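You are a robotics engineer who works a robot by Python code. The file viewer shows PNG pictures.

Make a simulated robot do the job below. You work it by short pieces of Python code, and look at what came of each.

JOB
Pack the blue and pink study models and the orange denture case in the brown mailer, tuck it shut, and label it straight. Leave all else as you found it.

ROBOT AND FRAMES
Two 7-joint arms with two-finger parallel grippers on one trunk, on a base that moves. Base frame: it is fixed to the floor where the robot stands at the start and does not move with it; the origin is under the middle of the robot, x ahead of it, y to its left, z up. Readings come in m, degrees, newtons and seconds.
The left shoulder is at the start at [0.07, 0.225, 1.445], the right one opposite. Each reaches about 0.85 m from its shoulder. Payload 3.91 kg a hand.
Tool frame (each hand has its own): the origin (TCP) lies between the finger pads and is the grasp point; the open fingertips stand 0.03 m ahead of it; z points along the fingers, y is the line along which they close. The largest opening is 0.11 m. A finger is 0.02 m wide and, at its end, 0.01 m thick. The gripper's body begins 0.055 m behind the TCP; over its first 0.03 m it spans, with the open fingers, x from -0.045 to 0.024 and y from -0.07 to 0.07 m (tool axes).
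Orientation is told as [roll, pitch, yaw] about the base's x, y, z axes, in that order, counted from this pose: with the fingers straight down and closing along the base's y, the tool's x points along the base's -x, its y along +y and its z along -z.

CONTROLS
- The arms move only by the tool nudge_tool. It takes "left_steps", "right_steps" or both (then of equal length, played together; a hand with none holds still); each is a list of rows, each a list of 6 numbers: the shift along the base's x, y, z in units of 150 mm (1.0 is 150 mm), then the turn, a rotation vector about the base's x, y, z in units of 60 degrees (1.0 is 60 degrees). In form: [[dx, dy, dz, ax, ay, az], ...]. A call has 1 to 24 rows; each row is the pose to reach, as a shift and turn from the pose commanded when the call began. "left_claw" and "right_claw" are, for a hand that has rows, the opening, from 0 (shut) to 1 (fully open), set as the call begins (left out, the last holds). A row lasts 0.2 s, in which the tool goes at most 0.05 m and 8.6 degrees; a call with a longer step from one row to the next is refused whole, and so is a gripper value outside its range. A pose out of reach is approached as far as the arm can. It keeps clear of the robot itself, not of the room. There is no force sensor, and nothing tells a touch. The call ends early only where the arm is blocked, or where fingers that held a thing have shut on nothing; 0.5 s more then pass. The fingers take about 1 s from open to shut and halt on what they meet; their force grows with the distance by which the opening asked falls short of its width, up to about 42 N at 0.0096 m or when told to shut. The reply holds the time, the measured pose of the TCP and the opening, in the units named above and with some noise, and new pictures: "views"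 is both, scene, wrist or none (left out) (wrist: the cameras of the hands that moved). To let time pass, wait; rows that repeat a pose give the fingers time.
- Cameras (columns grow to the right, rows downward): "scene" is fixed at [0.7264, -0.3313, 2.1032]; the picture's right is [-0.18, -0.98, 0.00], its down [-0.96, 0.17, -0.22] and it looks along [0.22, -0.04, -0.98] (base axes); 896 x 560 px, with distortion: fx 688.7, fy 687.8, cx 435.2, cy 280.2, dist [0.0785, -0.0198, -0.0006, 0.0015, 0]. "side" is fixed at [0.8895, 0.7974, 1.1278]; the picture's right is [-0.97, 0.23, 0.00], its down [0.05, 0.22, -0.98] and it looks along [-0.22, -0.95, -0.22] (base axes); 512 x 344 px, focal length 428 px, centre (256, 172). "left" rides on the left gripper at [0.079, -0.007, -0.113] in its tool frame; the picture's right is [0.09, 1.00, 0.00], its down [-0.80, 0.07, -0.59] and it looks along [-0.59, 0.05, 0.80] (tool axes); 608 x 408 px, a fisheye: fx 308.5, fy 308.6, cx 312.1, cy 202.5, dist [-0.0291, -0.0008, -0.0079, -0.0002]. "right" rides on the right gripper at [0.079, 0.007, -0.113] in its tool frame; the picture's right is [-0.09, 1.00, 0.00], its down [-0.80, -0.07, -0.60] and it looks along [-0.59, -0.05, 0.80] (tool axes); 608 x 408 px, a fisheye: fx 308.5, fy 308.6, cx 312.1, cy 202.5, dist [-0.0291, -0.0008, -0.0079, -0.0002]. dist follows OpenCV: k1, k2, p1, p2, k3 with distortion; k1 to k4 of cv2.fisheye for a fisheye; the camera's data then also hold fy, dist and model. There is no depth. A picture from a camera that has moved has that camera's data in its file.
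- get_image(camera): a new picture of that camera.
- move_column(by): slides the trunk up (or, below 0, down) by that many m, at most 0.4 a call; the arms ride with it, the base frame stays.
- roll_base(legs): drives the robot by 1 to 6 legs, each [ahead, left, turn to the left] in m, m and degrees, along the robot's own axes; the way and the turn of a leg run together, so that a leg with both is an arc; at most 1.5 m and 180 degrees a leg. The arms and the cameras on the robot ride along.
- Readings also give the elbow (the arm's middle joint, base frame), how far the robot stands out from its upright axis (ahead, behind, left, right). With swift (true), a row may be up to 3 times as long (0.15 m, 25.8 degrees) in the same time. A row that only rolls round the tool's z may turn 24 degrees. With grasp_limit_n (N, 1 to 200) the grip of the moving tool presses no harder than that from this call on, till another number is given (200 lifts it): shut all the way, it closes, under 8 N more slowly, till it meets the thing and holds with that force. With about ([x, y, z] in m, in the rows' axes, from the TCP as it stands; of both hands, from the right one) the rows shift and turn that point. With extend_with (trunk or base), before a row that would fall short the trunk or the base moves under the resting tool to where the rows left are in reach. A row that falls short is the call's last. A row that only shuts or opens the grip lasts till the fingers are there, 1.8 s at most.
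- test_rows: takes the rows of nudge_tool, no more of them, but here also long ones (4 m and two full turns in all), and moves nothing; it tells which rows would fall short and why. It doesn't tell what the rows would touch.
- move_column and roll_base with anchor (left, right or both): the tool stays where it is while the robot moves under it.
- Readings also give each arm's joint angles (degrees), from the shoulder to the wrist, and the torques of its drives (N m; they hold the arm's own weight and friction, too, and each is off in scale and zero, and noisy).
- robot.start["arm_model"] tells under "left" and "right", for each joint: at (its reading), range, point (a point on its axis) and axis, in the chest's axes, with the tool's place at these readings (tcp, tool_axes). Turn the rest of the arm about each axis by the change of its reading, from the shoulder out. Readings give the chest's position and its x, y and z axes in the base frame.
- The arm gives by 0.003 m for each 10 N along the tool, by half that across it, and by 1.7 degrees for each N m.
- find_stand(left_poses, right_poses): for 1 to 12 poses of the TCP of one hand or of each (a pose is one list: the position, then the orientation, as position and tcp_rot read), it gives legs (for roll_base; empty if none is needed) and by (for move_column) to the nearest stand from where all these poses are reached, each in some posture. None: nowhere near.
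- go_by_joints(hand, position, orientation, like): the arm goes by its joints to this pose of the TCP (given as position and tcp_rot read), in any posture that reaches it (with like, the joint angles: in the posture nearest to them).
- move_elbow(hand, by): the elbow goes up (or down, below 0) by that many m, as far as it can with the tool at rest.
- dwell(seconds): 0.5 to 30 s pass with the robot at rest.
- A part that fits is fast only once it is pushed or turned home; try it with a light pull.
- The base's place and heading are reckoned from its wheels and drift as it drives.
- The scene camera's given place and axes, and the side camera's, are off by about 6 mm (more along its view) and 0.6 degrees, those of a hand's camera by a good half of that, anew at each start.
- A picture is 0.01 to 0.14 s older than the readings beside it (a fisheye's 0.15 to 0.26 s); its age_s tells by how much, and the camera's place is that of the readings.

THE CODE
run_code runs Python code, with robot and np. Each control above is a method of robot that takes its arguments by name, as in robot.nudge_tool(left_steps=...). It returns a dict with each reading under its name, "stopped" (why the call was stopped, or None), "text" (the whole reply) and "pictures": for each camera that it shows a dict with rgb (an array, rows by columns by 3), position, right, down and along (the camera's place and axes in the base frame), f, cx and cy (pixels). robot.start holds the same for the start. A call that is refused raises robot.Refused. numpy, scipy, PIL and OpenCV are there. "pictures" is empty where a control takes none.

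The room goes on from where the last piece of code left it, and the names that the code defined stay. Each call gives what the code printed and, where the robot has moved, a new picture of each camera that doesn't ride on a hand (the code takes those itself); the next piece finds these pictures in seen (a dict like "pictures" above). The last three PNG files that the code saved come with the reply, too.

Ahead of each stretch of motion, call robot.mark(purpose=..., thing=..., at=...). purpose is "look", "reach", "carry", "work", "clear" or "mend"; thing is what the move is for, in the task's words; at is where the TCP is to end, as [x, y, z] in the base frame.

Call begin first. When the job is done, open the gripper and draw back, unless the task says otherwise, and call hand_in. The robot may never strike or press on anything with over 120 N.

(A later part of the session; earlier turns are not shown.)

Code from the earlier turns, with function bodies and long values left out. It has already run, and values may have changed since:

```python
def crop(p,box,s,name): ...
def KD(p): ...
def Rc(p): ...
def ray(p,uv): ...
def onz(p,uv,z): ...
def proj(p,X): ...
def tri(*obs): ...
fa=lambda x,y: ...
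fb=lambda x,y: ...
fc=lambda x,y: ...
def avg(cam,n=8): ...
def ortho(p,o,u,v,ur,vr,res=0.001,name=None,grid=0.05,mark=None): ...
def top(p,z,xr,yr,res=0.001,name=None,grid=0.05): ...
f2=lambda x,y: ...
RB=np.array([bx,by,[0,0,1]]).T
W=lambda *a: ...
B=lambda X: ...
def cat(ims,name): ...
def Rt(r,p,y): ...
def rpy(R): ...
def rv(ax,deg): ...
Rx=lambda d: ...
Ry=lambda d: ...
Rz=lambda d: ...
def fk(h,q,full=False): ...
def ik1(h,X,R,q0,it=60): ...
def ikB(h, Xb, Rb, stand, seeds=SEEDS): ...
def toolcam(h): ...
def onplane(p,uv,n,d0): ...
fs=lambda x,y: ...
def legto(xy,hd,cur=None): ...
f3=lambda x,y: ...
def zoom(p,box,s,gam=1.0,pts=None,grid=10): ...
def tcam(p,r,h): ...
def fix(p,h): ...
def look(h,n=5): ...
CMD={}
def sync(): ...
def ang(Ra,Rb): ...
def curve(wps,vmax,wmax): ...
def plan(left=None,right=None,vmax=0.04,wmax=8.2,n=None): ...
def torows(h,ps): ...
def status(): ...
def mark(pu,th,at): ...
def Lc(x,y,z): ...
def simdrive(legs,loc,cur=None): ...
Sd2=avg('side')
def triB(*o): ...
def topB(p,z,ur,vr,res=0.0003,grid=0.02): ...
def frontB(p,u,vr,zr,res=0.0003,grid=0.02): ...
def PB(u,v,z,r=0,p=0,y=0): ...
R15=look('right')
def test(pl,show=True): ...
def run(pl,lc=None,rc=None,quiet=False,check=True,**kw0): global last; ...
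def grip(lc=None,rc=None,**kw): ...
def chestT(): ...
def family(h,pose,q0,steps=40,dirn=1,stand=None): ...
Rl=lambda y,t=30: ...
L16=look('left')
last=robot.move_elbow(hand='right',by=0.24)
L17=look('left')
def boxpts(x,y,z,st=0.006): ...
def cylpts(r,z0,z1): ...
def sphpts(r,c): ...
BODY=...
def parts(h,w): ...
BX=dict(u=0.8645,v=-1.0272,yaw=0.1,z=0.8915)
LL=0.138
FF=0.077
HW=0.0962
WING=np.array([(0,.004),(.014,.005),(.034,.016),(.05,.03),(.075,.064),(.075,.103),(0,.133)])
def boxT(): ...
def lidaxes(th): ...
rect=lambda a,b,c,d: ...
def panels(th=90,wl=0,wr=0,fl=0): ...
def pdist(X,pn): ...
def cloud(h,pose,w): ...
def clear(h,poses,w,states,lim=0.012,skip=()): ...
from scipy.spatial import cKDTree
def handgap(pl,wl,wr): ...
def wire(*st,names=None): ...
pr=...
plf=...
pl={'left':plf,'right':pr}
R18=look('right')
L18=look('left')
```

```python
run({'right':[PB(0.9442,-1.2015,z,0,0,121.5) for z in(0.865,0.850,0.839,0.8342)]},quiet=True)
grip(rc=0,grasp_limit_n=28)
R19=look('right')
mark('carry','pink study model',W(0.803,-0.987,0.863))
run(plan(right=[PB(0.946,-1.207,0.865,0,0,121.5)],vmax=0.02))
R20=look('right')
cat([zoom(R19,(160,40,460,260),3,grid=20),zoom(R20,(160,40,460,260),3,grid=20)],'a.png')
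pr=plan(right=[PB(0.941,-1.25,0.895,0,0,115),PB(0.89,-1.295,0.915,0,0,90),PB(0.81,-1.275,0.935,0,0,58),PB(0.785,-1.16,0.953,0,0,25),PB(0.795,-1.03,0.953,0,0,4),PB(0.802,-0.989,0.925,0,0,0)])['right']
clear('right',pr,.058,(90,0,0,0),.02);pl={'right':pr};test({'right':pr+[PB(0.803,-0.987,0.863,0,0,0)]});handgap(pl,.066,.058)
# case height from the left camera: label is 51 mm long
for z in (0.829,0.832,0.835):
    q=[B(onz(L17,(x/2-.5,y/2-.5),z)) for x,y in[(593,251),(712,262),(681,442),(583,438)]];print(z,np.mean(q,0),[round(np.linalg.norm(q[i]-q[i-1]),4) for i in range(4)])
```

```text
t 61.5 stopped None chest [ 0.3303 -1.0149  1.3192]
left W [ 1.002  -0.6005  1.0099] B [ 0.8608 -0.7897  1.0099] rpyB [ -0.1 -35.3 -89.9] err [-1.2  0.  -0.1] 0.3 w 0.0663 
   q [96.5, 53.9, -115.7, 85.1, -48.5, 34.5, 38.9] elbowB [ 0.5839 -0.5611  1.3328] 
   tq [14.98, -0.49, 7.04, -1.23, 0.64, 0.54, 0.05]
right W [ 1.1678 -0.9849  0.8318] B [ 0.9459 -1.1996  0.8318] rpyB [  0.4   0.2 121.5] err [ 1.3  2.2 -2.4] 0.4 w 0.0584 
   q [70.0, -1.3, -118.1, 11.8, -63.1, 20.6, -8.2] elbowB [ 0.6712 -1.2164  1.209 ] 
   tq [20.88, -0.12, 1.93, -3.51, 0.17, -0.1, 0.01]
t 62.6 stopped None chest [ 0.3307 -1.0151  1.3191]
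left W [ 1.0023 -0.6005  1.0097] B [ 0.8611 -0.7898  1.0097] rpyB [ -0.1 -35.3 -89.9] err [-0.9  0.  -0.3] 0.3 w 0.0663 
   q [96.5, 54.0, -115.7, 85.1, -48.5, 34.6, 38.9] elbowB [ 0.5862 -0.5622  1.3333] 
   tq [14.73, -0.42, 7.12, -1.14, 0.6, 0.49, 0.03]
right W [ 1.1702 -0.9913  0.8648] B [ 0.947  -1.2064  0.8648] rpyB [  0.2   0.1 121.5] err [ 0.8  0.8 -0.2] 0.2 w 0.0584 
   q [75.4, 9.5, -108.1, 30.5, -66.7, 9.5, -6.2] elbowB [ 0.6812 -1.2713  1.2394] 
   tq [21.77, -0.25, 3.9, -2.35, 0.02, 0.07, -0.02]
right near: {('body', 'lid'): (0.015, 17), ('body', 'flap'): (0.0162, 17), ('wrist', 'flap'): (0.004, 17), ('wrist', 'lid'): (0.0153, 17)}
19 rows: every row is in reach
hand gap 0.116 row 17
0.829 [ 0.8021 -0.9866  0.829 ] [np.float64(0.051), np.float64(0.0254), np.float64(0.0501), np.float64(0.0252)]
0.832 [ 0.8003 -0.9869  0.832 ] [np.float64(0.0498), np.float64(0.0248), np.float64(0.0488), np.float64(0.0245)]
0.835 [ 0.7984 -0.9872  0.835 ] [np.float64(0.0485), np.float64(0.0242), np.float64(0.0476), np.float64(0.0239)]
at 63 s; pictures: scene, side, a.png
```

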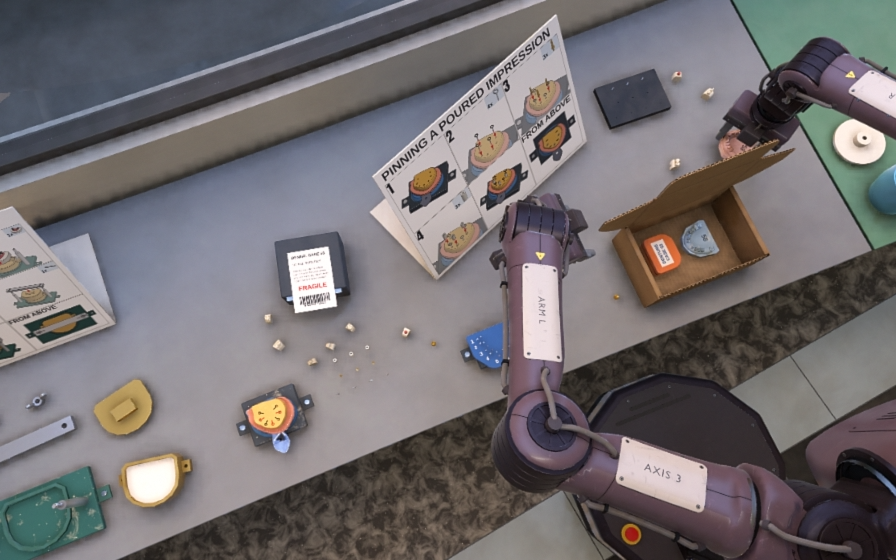

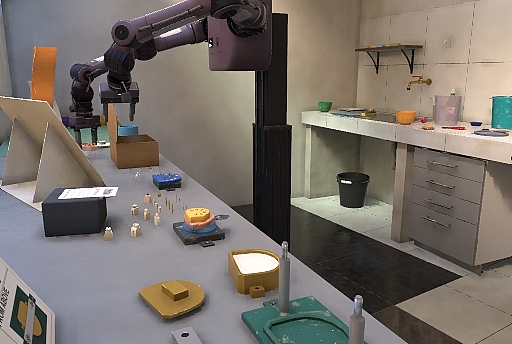

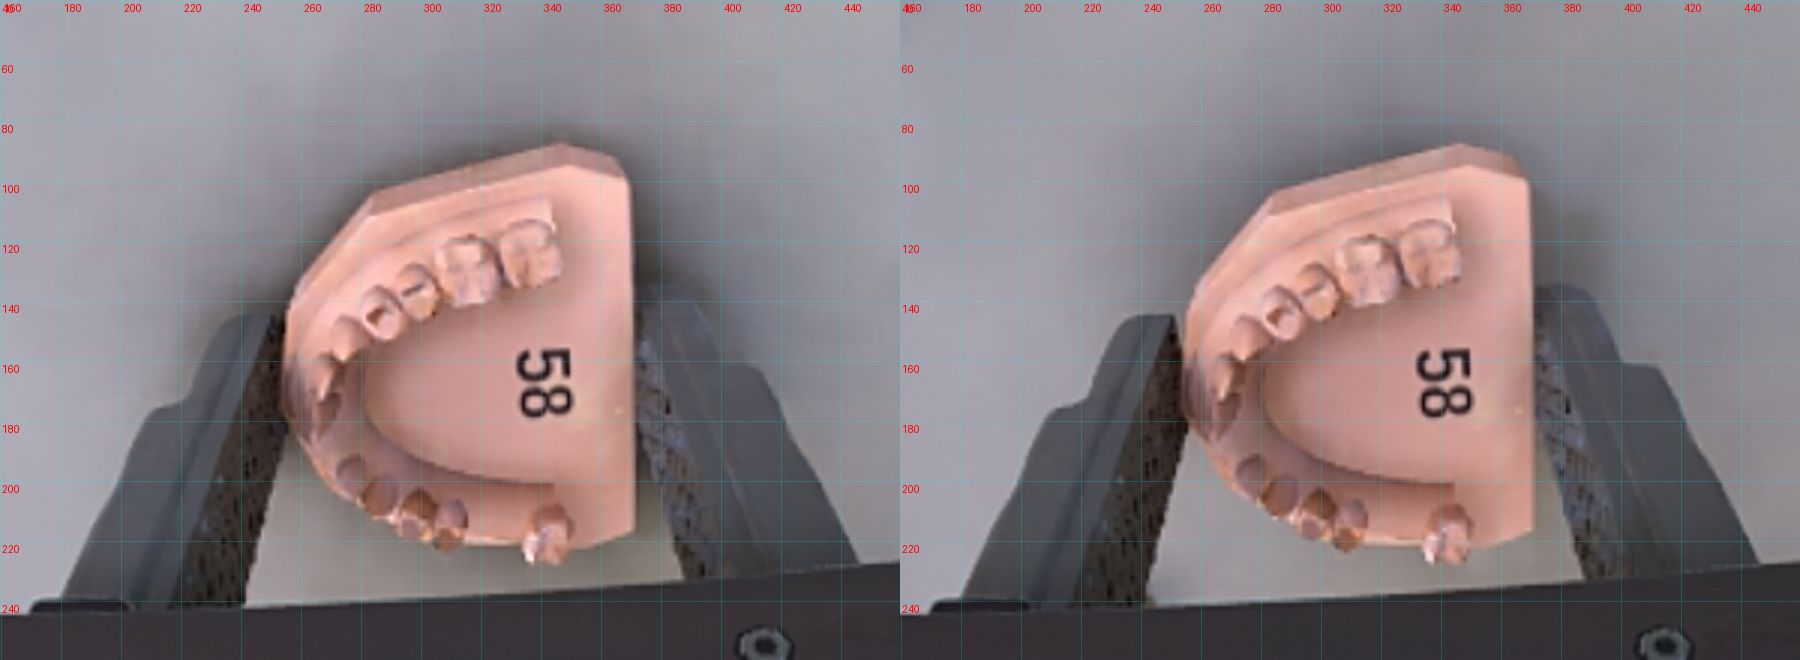

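```python
run(pl)
R21=look('right');L21=look('left');crop(R21,(0,0,608,300),3,'a.png');crop(L21,(0,0,608,300),3,'b.png');print(B(R21['tcp']))
print('case height',onplane(Sd2,(55.2,261),[0,1,0],0.092)[2]-onplane(Sd2,(56,276.3),[0,1,0],0.092)[2])
```

```text
t 67.2 stopped None chest [ 0.3293 -1.0151  1.3156]
left W [ 1.0023 -0.6006  1.0097] B [ 0.8611 -0.7899  1.0097] rpyB [ -0.1 -35.3 -89.9] err [-0.9 -0.1 -0.3] 0.3 w 0.0663 
   q [96.9, 54.0, -115.7, 85.3, -48.8, 34.6, 39.0] elbowB [ 0.5859 -0.562   1.3299] 
   tq [15.11, -0.25, 7.08, -0.89, 0.62, 0.41, 0.07]
right W [ 0.9854 -0.8063  0.9259] B [ 0.8031 -0.988   0.9259] rpyB [0.  0.5 0.1] err [0.9 1.2 0.9] 0.5 w 0.0584 
   q [82.6, 3.7, -104.4, 72.6, -73.6, -2.5, 159.4] elbowB [ 0.6894 -1.2416  1.2709] 
   tq [19.02, -0.54, 8.14, 0.12, 0.07, -0.02, 0.04]
[ 0.8035 -0.9884  0.925 ]
case height 0.026940406140563145
at 67 s; pictures: scene, side, a.png, b.png
```

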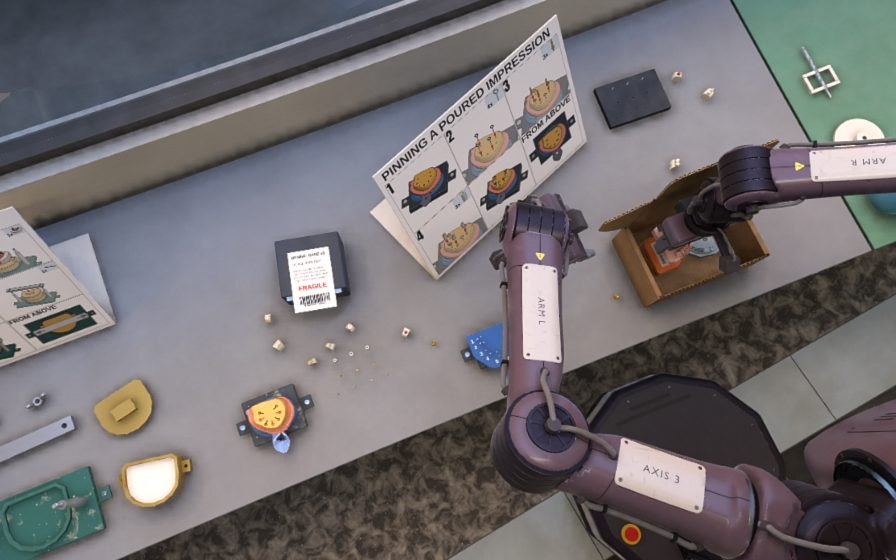

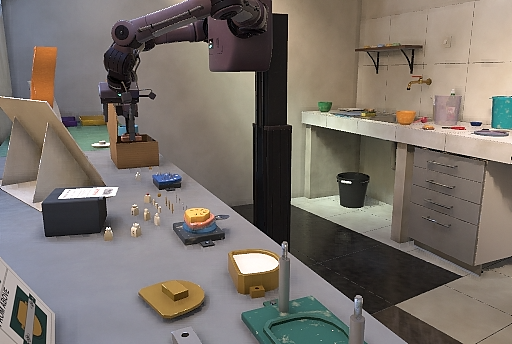

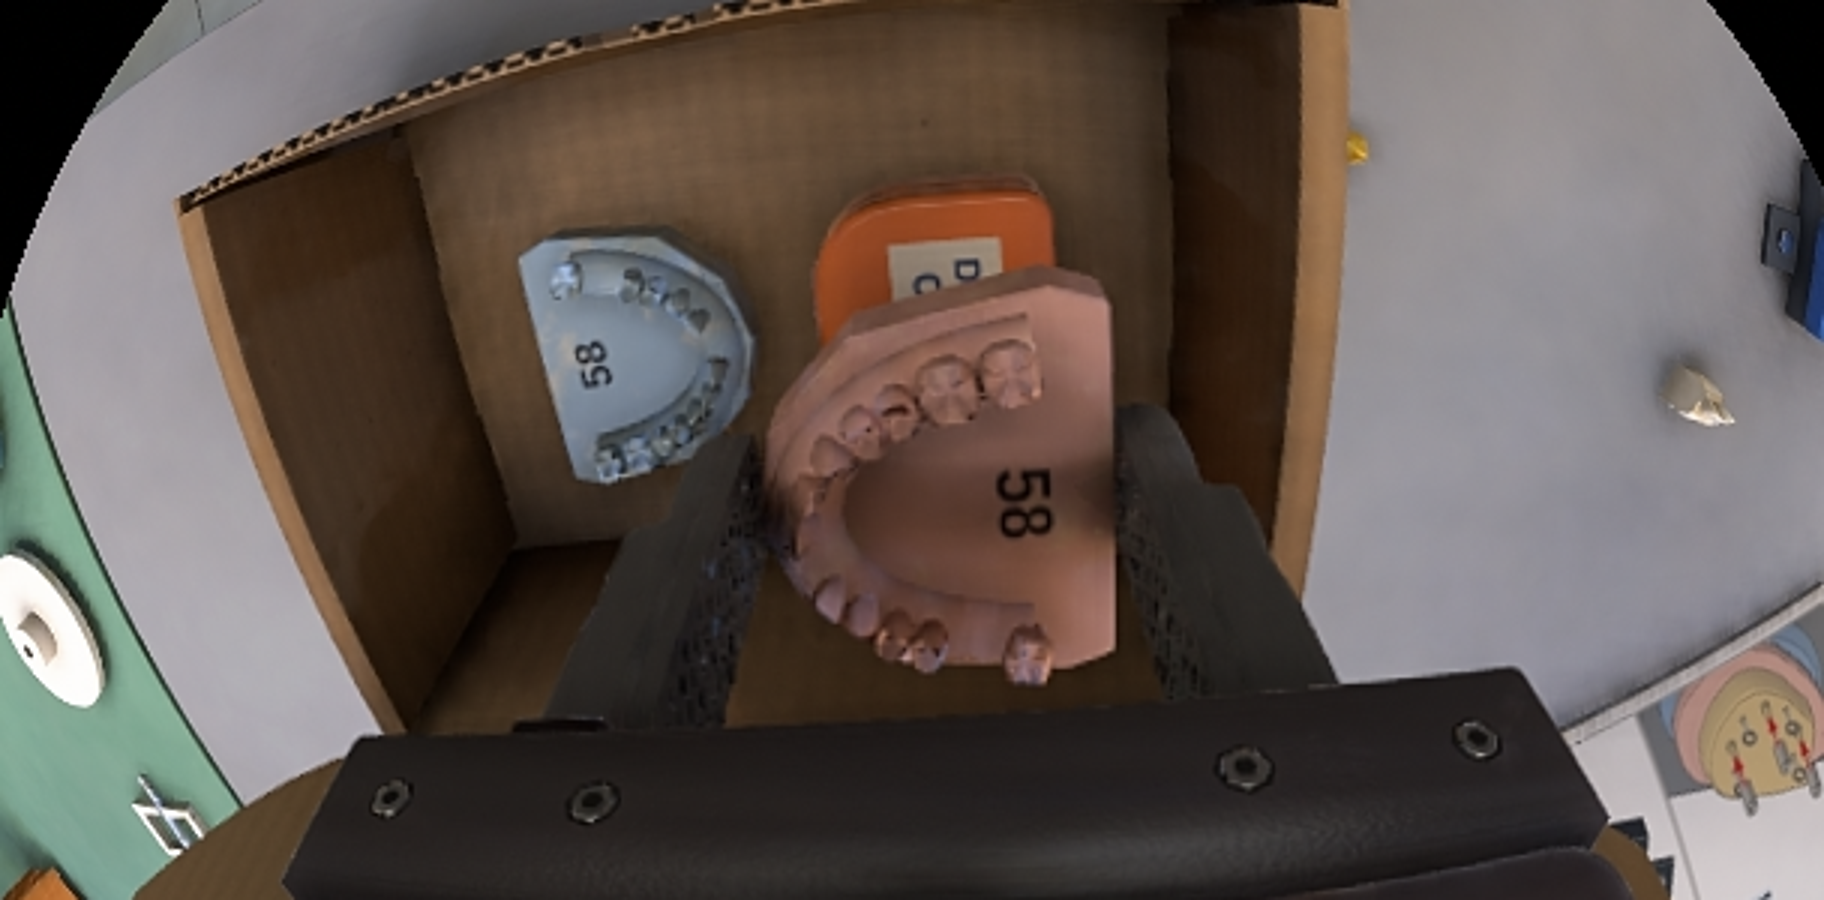

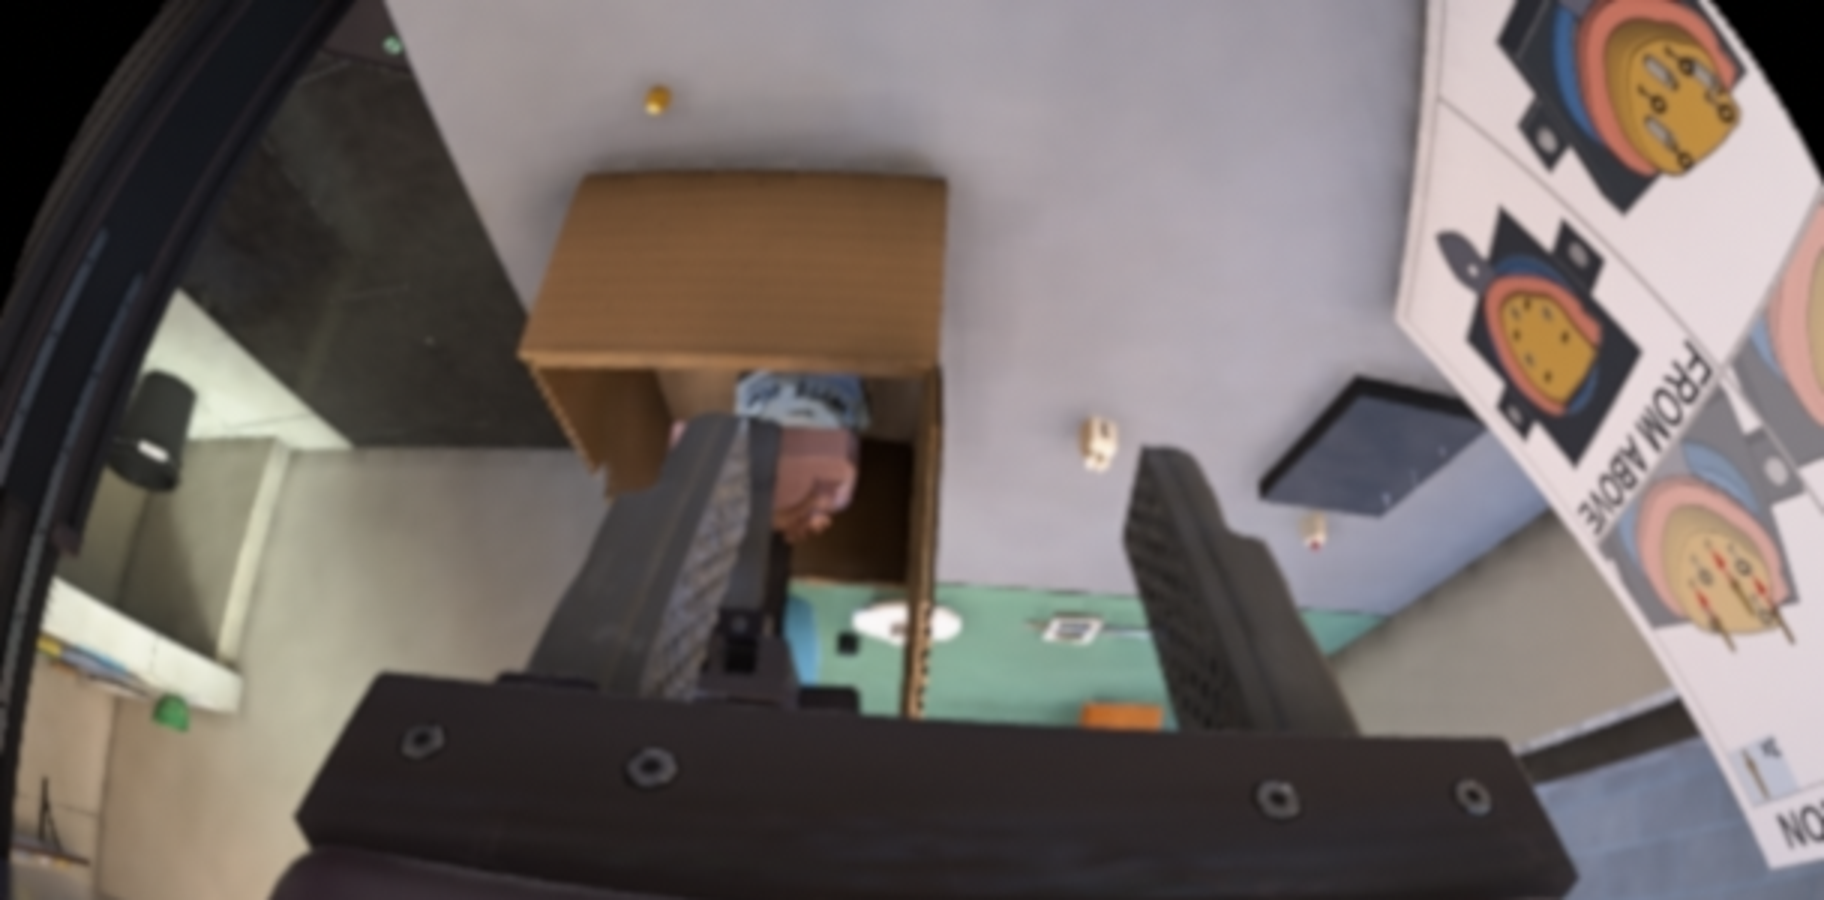

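```python
run({'right':[PB(0.8015,-0.9895,z,0,-0.3,0) for z in(0.913,0.893,0.875,0.865,0.860)]})
mark('clear','pink study model',W(0.803,-0.989,0.94))
grip(rc=0.070,quiet=True)
R22=look('right');crop(R22,(0,0,608,300),2,'c.png')
pr=plan(right=[PB(0.800,-0.9895,0.915,0,0,0),PB(0.795,-1.04,0.96,0,-4,6),PB(0.79,-1.19,0.985,0,-15,35),PB(0.81,-1.262,1.0,0,-28,70),PB(0.863,-1.265,1.01,0,-35,90)])['right']
clear('right',pr,.07,(90,0,0,0),.015)
mark('reach','right wing of the brown mailer',pr[-1][0])
run({'right':pr})
R23=look('right');L23=look('left');print(B(R23['tcp']),B(L23['tcp']))
cat([zoom(L23,(150,30,450,260),3,pts=wire(90,0,0,0),grid=0),zoom(R23,(150,30,450,260),3,pts=wire(90,0,0,0),grid=0)],'a.png')
cat([zoom(L23,(150,30,450,260),3,grid=0),zoom(R23,(150,30,450,260),3,grid=0)],'b.png')
```

```text
t 68.5 stopped None chest [ 0.3272 -1.0141  1.3187]
left W [ 1.0014 -0.6008  1.0101] B [ 0.8601 -0.7899  1.0101] rpyB [  0.  -35.3 -89.9] err [-1.8 -0.3  0.1] 0.3 w 0.0663 
   q [96.5, 53.8, -115.7, 85.0, -48.5, 34.6, 38.9] elbowB [ 0.5857 -0.561   1.3294] 
   tq [14.84, -0.48, 6.86, -1.34, 0.69, 0.54, 0.0]
right W [ 0.9843 -0.808   0.8635] B [ 0.8017 -0.9894  0.8635] rpyB [0.  0.  0.2] err [0.2 0.1 3.5] 0.4 w 0.0584 
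   q [76.5, 1.0, -109.2, 65.2, -66.5, -4.5, 155.5] elbowB [ 0.6852 -1.2306  1.242 ] 
   tq [14.94, -1.48, 5.44, -0.71, 0.35, -0.09, -0.02]
right near: {('wrist', 'flap'): (0.0054, 0), ('f+', 'sli'): (0.0103, 0)}
t 73.5 stopped None chest [ 0.3305 -1.0161  1.3232]
left W [ 1.0027 -0.6029  1.0095] B [ 0.861  -0.7922  1.0095] rpyB [ -0.1 -35.1 -89.8] err [-0.5 -2.4 -0.5] 0.2 w 0.0663 
   q [96.2, 53.8, -115.8, 84.9, -48.2, 34.5, 38.8] elbowB [ 0.5842 -0.5609  1.3327] 
   tq [15.53, 0.41, 6.97, -0.9, 0.6, 0.5, 0.06]
right W [ 1.0995 -1.0649  1.0095] B [ 0.8629 -1.2642  1.0095] rpyB [  0.3 -34.7  89.8] err [-0.2  0.7 -0.5] 0.4 w 0.07 
   q [94.9, 54.8, -113.8, 81.9, -51.9, 35.6, 34.4] elbowB [ 0.583  -1.476   1.3339] 
   tq [17.28, 0.01, 8.97, -1.18, 0.64, 0.37, 0.06]
[ 0.8642 -1.2641  1.0097] [ 0.8616 -0.7928  1.0105]
at 73 s; pictures: scene, side, c.png, a.png, b.png
```

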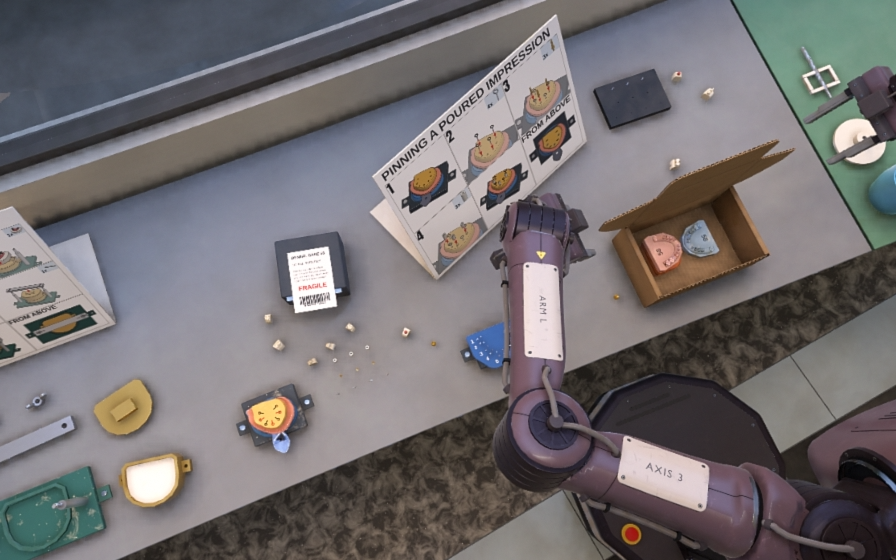

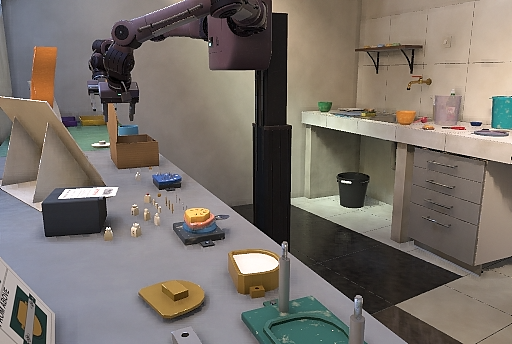

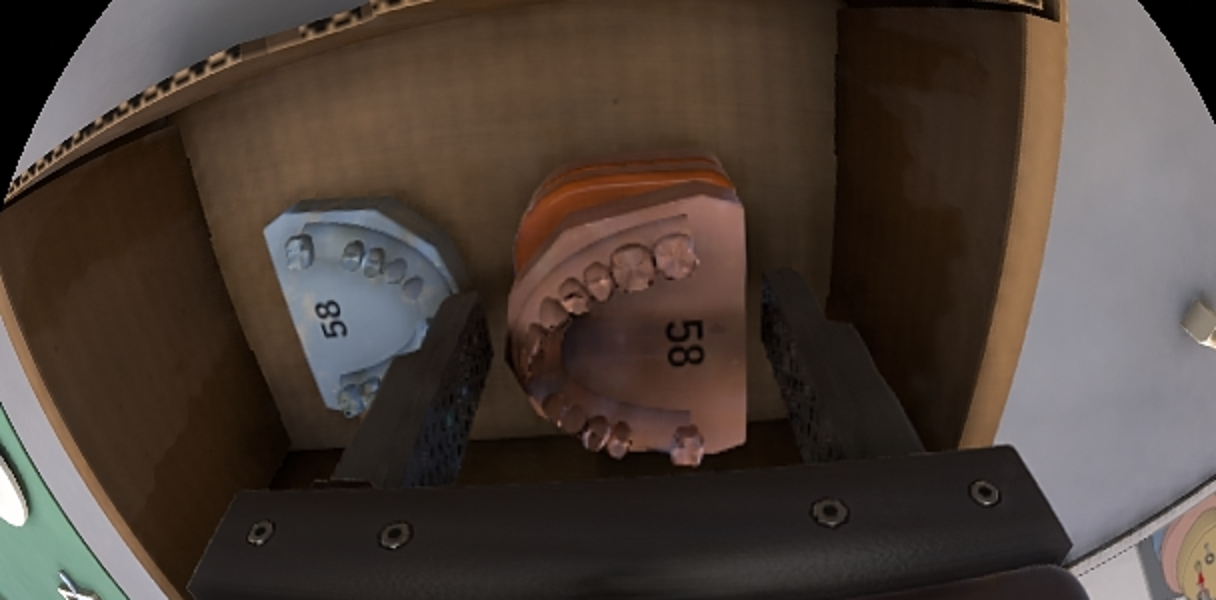

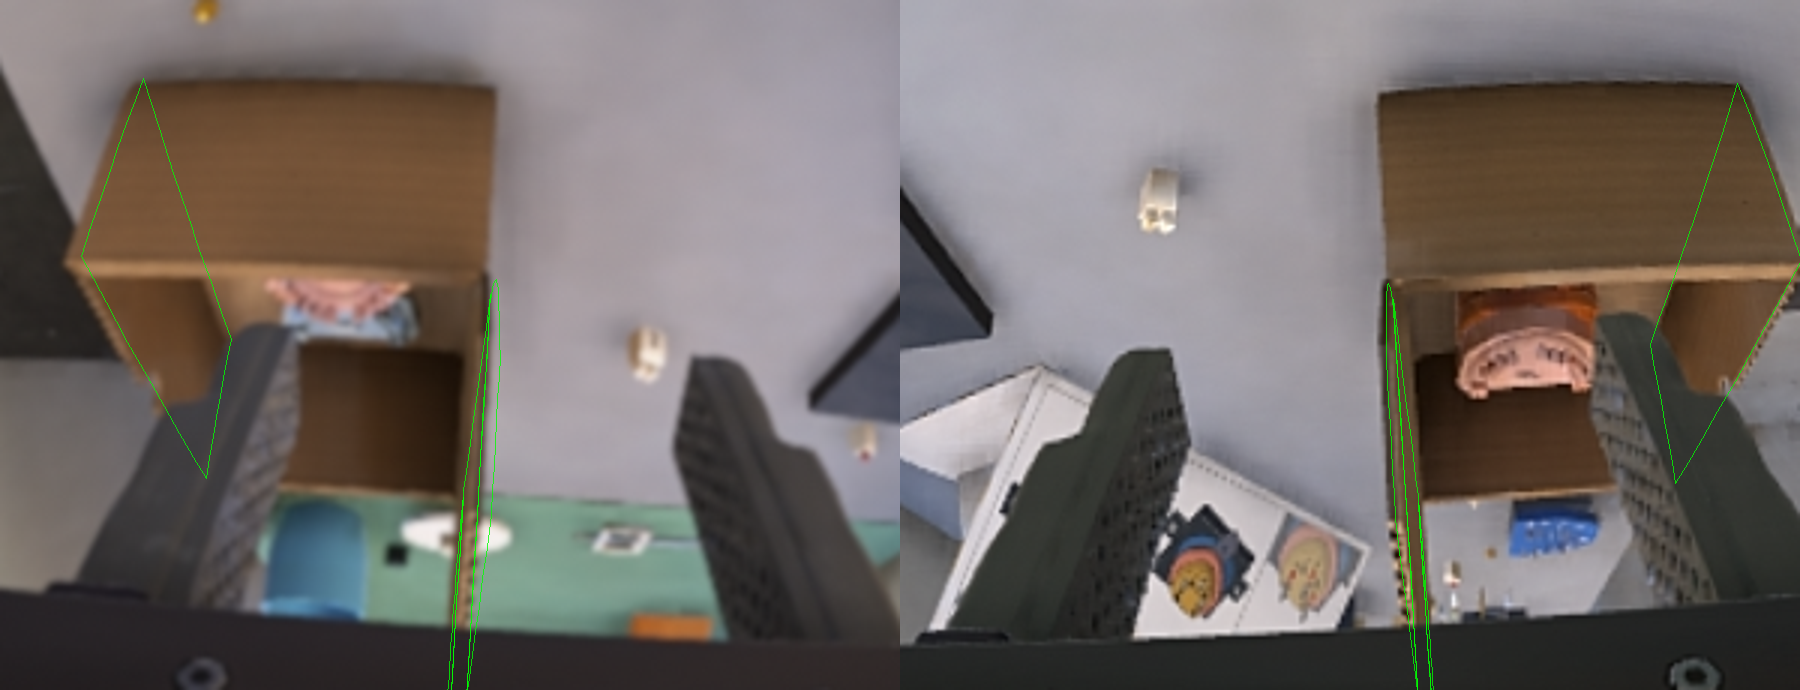

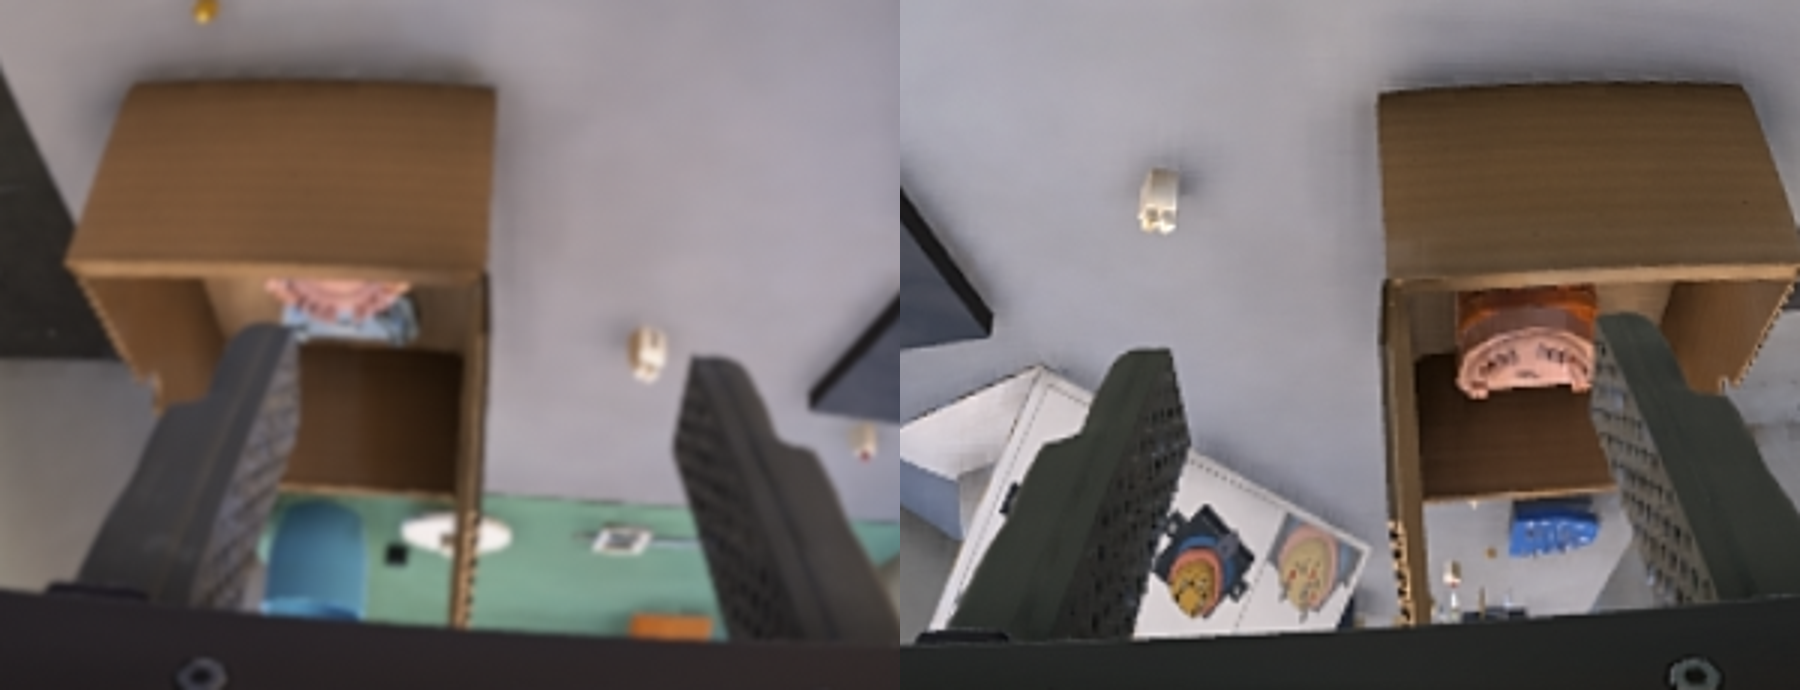

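```python
BX.update(u=0.8638,yaw=0.45)
def fork(s,phi,th=90,r=0.05,h=0.10,t=35,off=0.0):
    o,a,n,l=lidaxes(th);p=np.radians(phi);tt=np.radians(t)
    d=s*l*np.cos(p)+n*np.sin(p);m=-s*l*np.sin(p)+n*np.cos(p)   # m: wing's inner normal
    X=o+s*l*HW+n*.0014-m*(.0014-off)+r*d+h*a
    z=-(a*np.cos(tt)+d*np.sin(tt));x=d*np.cos(tt)-a*np.sin(tt)
    return (W(X),RB@np.array([x,np.cross(z,x),z]).T)
for h,p in(('right',R23),('left',L23)): CMD[h]=((p['tcp']+np.array(last[h+'_position']))/2,CMD[h][1])
print(B(fork(1,0)[0]),rpy(RB.T@fork(1,0)[1]),B(fork(-1,0)[0]),rpy(RB.T@fork(-1,0)[1]))
p1=plan(left=[fork(1,0)],right=[fork(-1,0)],n=6)
phis=[3,9,16,23,30,37,44,51,58,65,72,79,86,92,95]
p2={'left':[fork(1,f) for f in phis],'right':[fork(-1,f) for f in phis]}
test({h:p1[h][-1:]+p2[h] for h in p1});handgap(p2,.007,.007)
clear('left',p2['left'],.007,[(90,f,f,0) for f in phis],.02)
ph2=list(range(0,126,7))
test({'left':[fork(1,f) for f in ph2]});test({'right':[fork(-1,f) for f in ph2]})
```

```text
[ 0.8627 -0.881   0.9915] [  0.   -35.   -89.55] [ 0.8649 -1.1734  0.9915] [ -0.   -35.    90.45]
16 rows: every row is in reach
hand gap 0.052 row 14
left near: {('f+', 'wl'): (0.0021, 0), ('f-', 'wl'): (0.0006, 14)}
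18 rows: left hand would fall short: row 16, 17, 18 (row 16: joint 5, 7 at its end (1 is at the shoulder); short by 0.007 m and 8.0 degrees; another posture of the arm reaches the last pose; with extend_with the robot looks for a place from which the rows are in reach)
18 rows: right hand would fall short: row 16, 17, 18 (row 16: joint 5, 7 at its end (1 is at the shoulder); short by 0.005 m and 5.0 degrees; another posture of the arm reaches the last pose; with extend_with the robot looks for a place from which the rows are in reach)
at 73 s; pictures: scene, side
```

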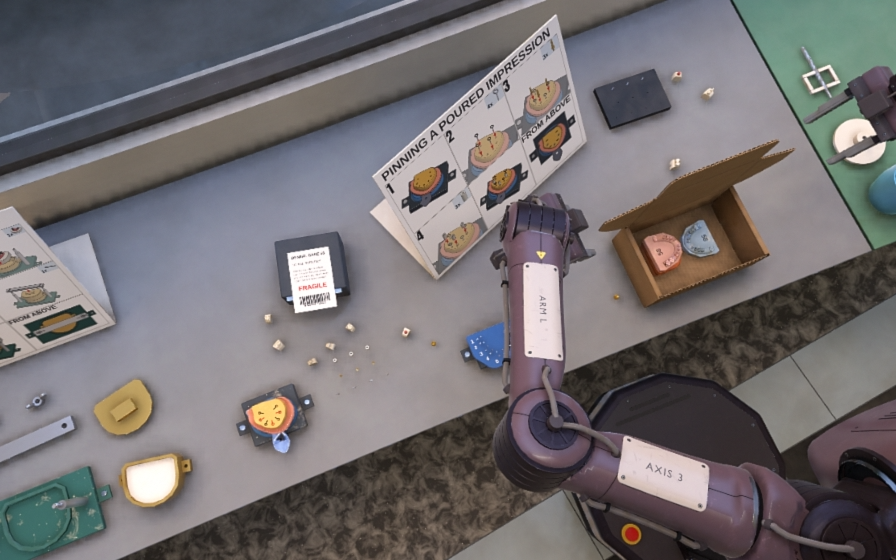

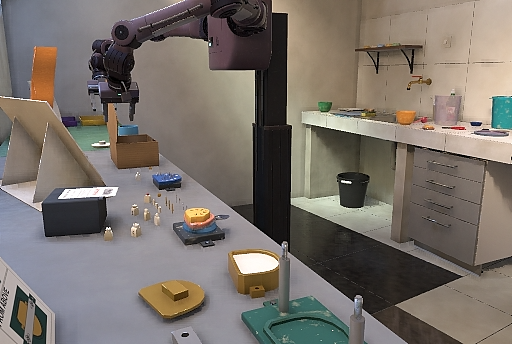

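```python
for cz in (1.32,1.44):
  for phi,t in((95,35),(120,35),(120,55)):
    print(cz,phi,t)
    for o in family('left',fork(1,phi,t=t),[90,40,-110,120,-70,-30,170],24,-1,(0.32,-1.016,cz,0))[::4]: print('  ',*o)
for te in(45,55,65):
    test({'left':[fork(1,f,t=35+(te-35)*min(1,f/90)) for f in ph2]})
```

```text
1.32 95 35
   [  90.   27. -110.  111.  -70.  -42.  178.] [ 0.67 -0.67  1.31] [ 0.71 -0.94  1.22] 0.0
   [ 67.  31. -84. 109. -83. -54. 168.] [ 0.64 -0.66  1.22] [ 0.73 -0.93  1.22] 0.0
   [ 46.  26. -58. 106. -96. -68. 159.] [ 0.6  -0.68  1.14] [ 0.74 -0.92  1.21] 0.0
   [  32.   14.  -39.  102. -117.  -83.  161.] [ 0.57 -0.73  1.08] [ 0.75 -0.92  1.2 ] 0.0
   [  33.    7.  -39.   96. -144.  -86.  188.] [ 0.57 -0.77  1.08] [ 0.76 -0.95  1.19] 0.0
   [  35.    4.  -45.   93. -169.  -87.  218.] [ 0.58 -0.79  1.08] [ 0.75 -0.99  1.18] 0.0
1.32 120 35
   [  88.    9. -108.   95.  -90.  -34.  212.] [ 0.69 -0.76  1.31] [ 0.73 -1.03  1.22] 0.0
   [  69.   11.  -85.   90. -108.  -52.  209.] [ 0.67 -0.75  1.22] [ 0.75 -1.03  1.21] 0.0
   [  55.    6.  -66.   84. -131.  -69.  218.] [ 0.64 -0.78  1.15] [ 0.77 -1.03  1.2 ] 0.0
   [  48.   -2.  -59.   77. -158.  -77.  241.] [ 0.62 -0.82  1.13] [ 0.77 -1.06  1.18] 0.0
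   [  43.   -6.  -59.   75. -186.  -79.  269.] [ 0.61 -0.84  1.11] [ 0.75 -1.08  1.16] 0.0
   [  36.   -7.  -57.   79. -213.  -75.  296.] [ 0.58 -0.85  1.09] [ 0.72 -1.09  1.14] 0.0
1.32 120 55
   [  85.   -4. -117.   90. -104.  -46.  233.] [ 0.69 -0.83  1.29] [ 0.68 -1.08  1.16] 0.0
   [  69.    0.  -99.   83. -127.  -65.  239.] [ 0.67 -0.81  1.21] [ 0.71 -1.09  1.15] 0.0
   [  58.   -2.  -90.   76. -154.  -76.  260.] [ 0.65 -0.82  1.16] [ 0.71 -1.1   1.12] 0.0
   [  51.   -4.  -88.   73. -181.  -78.  288.] [ 0.63 -0.83  1.14] [ 0.7  -1.11  1.09] 0.0
   [  45.   -3.  -86.   76. -208.  -75.  315.] [ 0.61 -0.83  1.11] [ 0.67 -1.1   1.07] 0.0
   [  33.   -1.  -76.   84. -235.  -64.  335.] [ 0.56 -0.82  1.07] [ 0.64 -1.09  1.07] 0.0
1.44 95 35
   [  77.   24. -118.   98.  -47.  -50.  162.] [ 0.67 -0.69  1.37] [ 0.72 -0.93  1.22] 0.0
   [ 58.  32. -96.  98. -44. -60. 139.] [ 0.62 -0.65  1.3 ] [ 0.72 -0.9   1.21] 0.0
   [ 40.  35. -77.  99. -32. -67. 113.] [ 0.56 -0.64  1.25] [ 0.7  -0.88  1.19] 0.0
   [ 26.  33. -64. 101. -12. -70.  84.] [ 0.52 -0.64  1.21] [ 0.68 -0.88  1.16] 0.0
   [ 15.  27. -56. 101.  11. -70.  55.] [ 0.48 -0.67  1.18] [ 0.65 -0.89  1.15] 0.0
   [  6.  18. -48.  99.  32. -67.  25.] [ 0.44 -0.71  1.15] [ 0.63 -0.92  1.14] 0.0
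1.44 120 35
   [  74.    7. -113.   80.  -75.  -45.  201.] [ 0.68 -0.78  1.35] [ 0.74 -1.02  1.22] 0.0
   [ 57.  13. -89.  79. -80. -65. 185.] [ 0.64 -0.74  1.28] [ 0.76 -1.    1.21] 0.0
   [ 42.  15. -69.  82. -71. -81. 162.] [ 0.6  -0.73  1.23] [ 0.76 -0.97  1.2 ] 0.0
   [ 34.  18. -64.  87. -46. -86. 134.] [ 0.56 -0.71  1.2 ] [ 0.73 -0.94  1.18] 0.0
   [ 30.  21. -66.  91. -17. -87. 108.] [ 0.55 -0.7   1.2 ] [ 0.7  -0.94  1.16] 0.0
   [ 29.  20. -70.  91.  14. -87.  83.] [ 0.54 -0.71  1.19] [ 0.68 -0.95  1.14] 0.0
1.44 120 55
   [  67.   -4. -119.   70.  -89.  -63.  219.] [ 0.66 -0.83  1.32] [ 0.71 -1.07  1.16] 0.0
   [ 54.   4. -96.  70. -90. -85. 203.] [ 0.64 -0.79  1.26] [ 0.73 -1.04  1.16] 0.0
   [ 49.  11. -89.  77. -68. -92. 177.] [ 0.62 -0.75  1.24] [ 0.72 -1.01  1.16] 0.0
   [ 48.  16. -93.  84. -39. -93. 151.] [ 0.61 -0.73  1.25] [ 0.7  -0.98  1.15] 0.0
   [ 49.  19. -99.  87.  -8. -93. 126.] [ 0.61 -0.71  1.25] [ 0.68 -0.97  1.13] 0.0
   [  50.   18. -106.   86.   23.  -93.  102.] [ 0.61 -0.72  1.25] [ 0.66 -0.96  1.11] 0.0
18 rows: every row is in reach
18 rows: every row is in reach
18 rows: every row is in reach
at 73 s; pictures: scene, side
```

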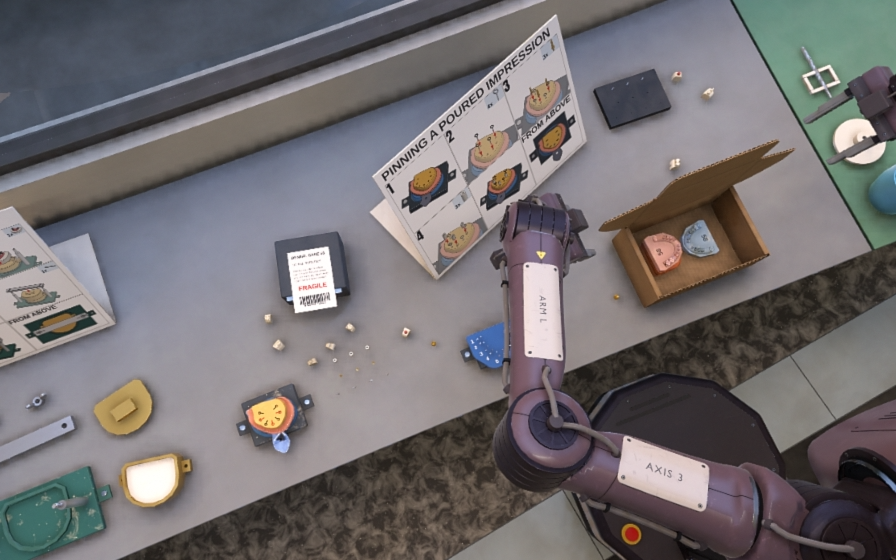

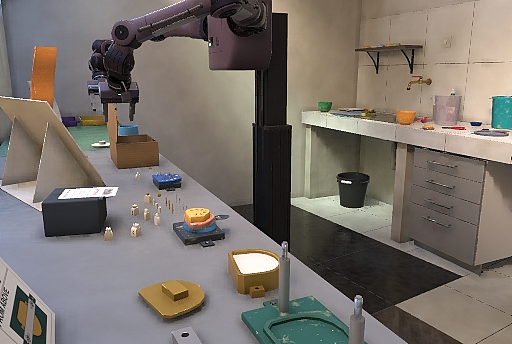

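```python
mark('reach','wings of the brown mailer',fork(-1,0)[0])
last=robot.move_column(by=0.118,anchor='both');status()
R24=look('right');L24=look('left');print(B(R24['tcp']),B(L24['tcp']))
for h,p in(('right',R24),('left',L24)): CMD[h]=((p['tcp']+np.array(last[h+'_position']))/2,CMD[h][1])
p1=plan(left=[fork(1,0)],right=[fork(-1,0)],n=6)
run(p1,lc=0.016,rc=0.016)
R25=look('right');L25=look('left');print(B(R25['tcp']),B(L25['tcp']))
cat([zoom(L25,(210,60,410,260),4,grid=0),zoom(R25,(210,60,410,260),4,grid=0)],'a.png')
test(p2);test({'left':[fork(1,f) for f in ph2]});test({'right':[fork(-1,f) for f in ph2]})
```

```text
t 75.8 stopped None chest [ 0.3304 -1.0176  1.438 ]
left W [ 1.0029 -0.6026  1.0094] B [ 0.8612 -0.792   1.0094] rpyB [ -0.1 -35.3 -89.9] err [-0.1  0.5 -0.6] 0.3 w 0.0663 
   q [82.0, 46.1, -118.8, 72.6, -35.1, 34.2, 36.2] elbowB [ 0.6116 -0.5901  1.4017] 
   tq [15.52, 1.89, 5.85, -0.9, 0.61, 0.43, 0.05]
right W [ 1.1013 -1.0657  1.0091] B [ 0.8645 -1.2654  1.0091] rpyB [  0.3 -34.7  89.7] err [ 1.2 -1.  -0.5] 0.4 w 0.07 
   q [81.7, 47.1, -118.3, 70.0, -37.4, 36.0, 33.2] elbowB [ 0.6064 -1.4497  1.3971] 
   tq [17.18, 1.04, 7.65, -1.4, 0.65, 0.37, 0.0]
[ 0.8632 -1.2656  1.0087] [ 0.861  -0.7929  1.0104]
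t 77.6 stopped None chest [ 0.3305 -1.0174  1.4378]
left W [ 1.0216 -0.688   0.9919] B [ 0.8624 -0.8794  0.9919] rpyB [ -0.3 -35.3 -89.5] err [-0.6  1.5  0.4] 0.4 w 0.0242 
   q [77.2, 37.8, -113.8, 73.0, -33.9, 26.3, 42.6] elbowB [ 0.6332 -0.6229  1.3716] 
   tq [15.97, 1.69, 6.47, -0.32, 0.59, 0.54, 0.11]
right W [ 1.0815 -0.9746  0.9918] B [ 0.8634 -1.1722  0.9918] rpyB [  0.2 -34.8  90.4] err [-1.7  0.9  0.3] 0.3 w 0.0282 
   q [76.9, 39.3, -113.1, 71.8, -35.9, 27.9, 39.3] elbowB [ 0.6295 -1.4195  1.3757] 
   tq [18.51, 1.76, 7.82, -0.39, 0.63, 0.48, 0.03]
[ 0.8642 -1.1731  0.9917] [ 0.8634 -0.8809  0.9914]
15 rows: every row is in reach
18 rows: every row is in reach
18 rows: every row is in reach
at 78 s; pictures: scene, side, a.png
```

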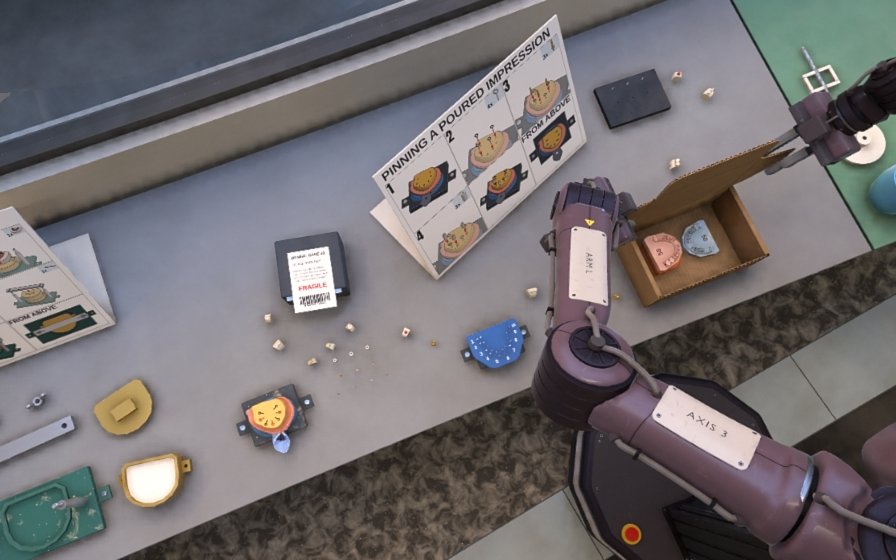

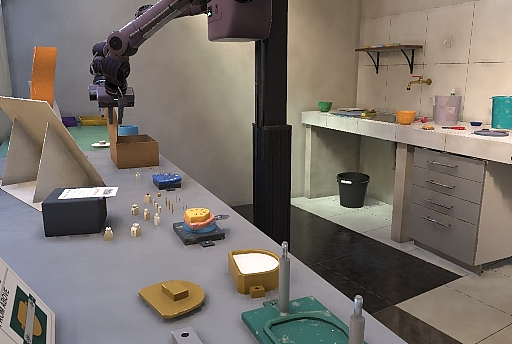

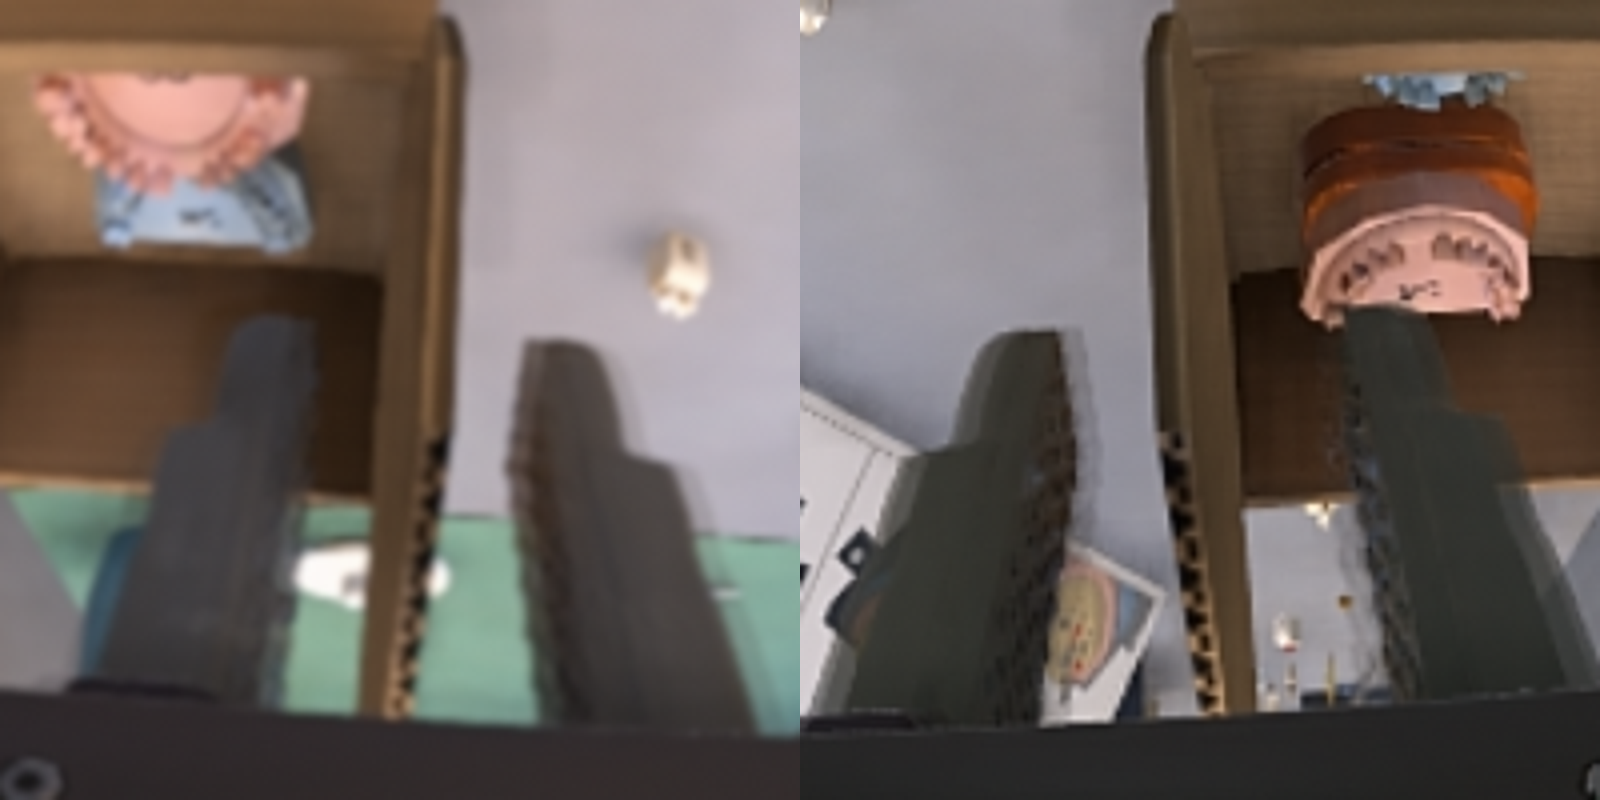

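```python
mark('work','wings of the brown mailer',p2['right'][-1][0])
for h,s in(('left',1),('right',-1)): CMD[h]=(CMD[h][0]+W(-0.0007*(s<0),0.0006,0),CMD[h][1])
phis=[1,4,9,16,23,30,37,44,51,58,65,72,79,86,92,95]
p2={'left':[fork(1,f) for f in phis],'right':[fork(-1,f) for f in phis]}
run(p2,lc=0.007,rc=0.007,grasp_limit_n=200)
def views(st,n=3):
    global RV,LV,SV,DV
    RV=look('right',n);LV=look('left',n);SV=avg('scene',n);DV=avg('side',n)
    cat([zoom(LV,(0,0,608,330),1.55,grid=0,gam=.8),zoom(RV,(0,0,608,330),1.55,grid=0,gam=.8)],'a.png')
    cat([zoom(LV,(0,0,608,330),1.55,grid=0,gam=.8,pts=wire(*st)),zoom(RV,(0,0,608,330),1.55,grid=0,gam=.8,pts=wire(*st))],'b.png')
    cat([zoom(SV,(570,110,830,330),3.6,grid=0),zoom(DV,(85,60,205,175),7,grid=0)],'c.png')
views((90,95,95,0))
```

```text
t 82.3 stopped None chest [ 0.3294 -1.0152  1.4392]
left W [ 0.983  -0.7511  0.9919] B [ 0.8119 -0.9334  0.9919] rpyB [  0.1 -35.4   5.4] err [-0.   1.   0.4] 0.4 w 0.0069 
   q [50.1, 34.5, -86.6, 100.1, -40.2, -64.2, 127.8] elbowB [ 0.5932 -0.6377  1.2727] 
   tq [13.33, 0.22, 6.42, 4.09, 0.73, -0.09, 0.03]
right W [ 1.0228 -0.9344  0.993 ] B [ 0.814 -1.121  0.993] rpyB [  0.1 -34.8  -4.5] err [0.8 0.  1.5] 0.2 w 0.0065 
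   q [51.3, 38.4, -87.7, 101.9, -39.0, -60.9, 126.4] elbowB [ 0.5887 -1.4123  1.2864] 
   tq [13.67, 0.16, 7.44, 4.28, 0.8, 0.02, 0.01]
at 82 s; pictures: scene, side, a.png, b.png, c.png
```

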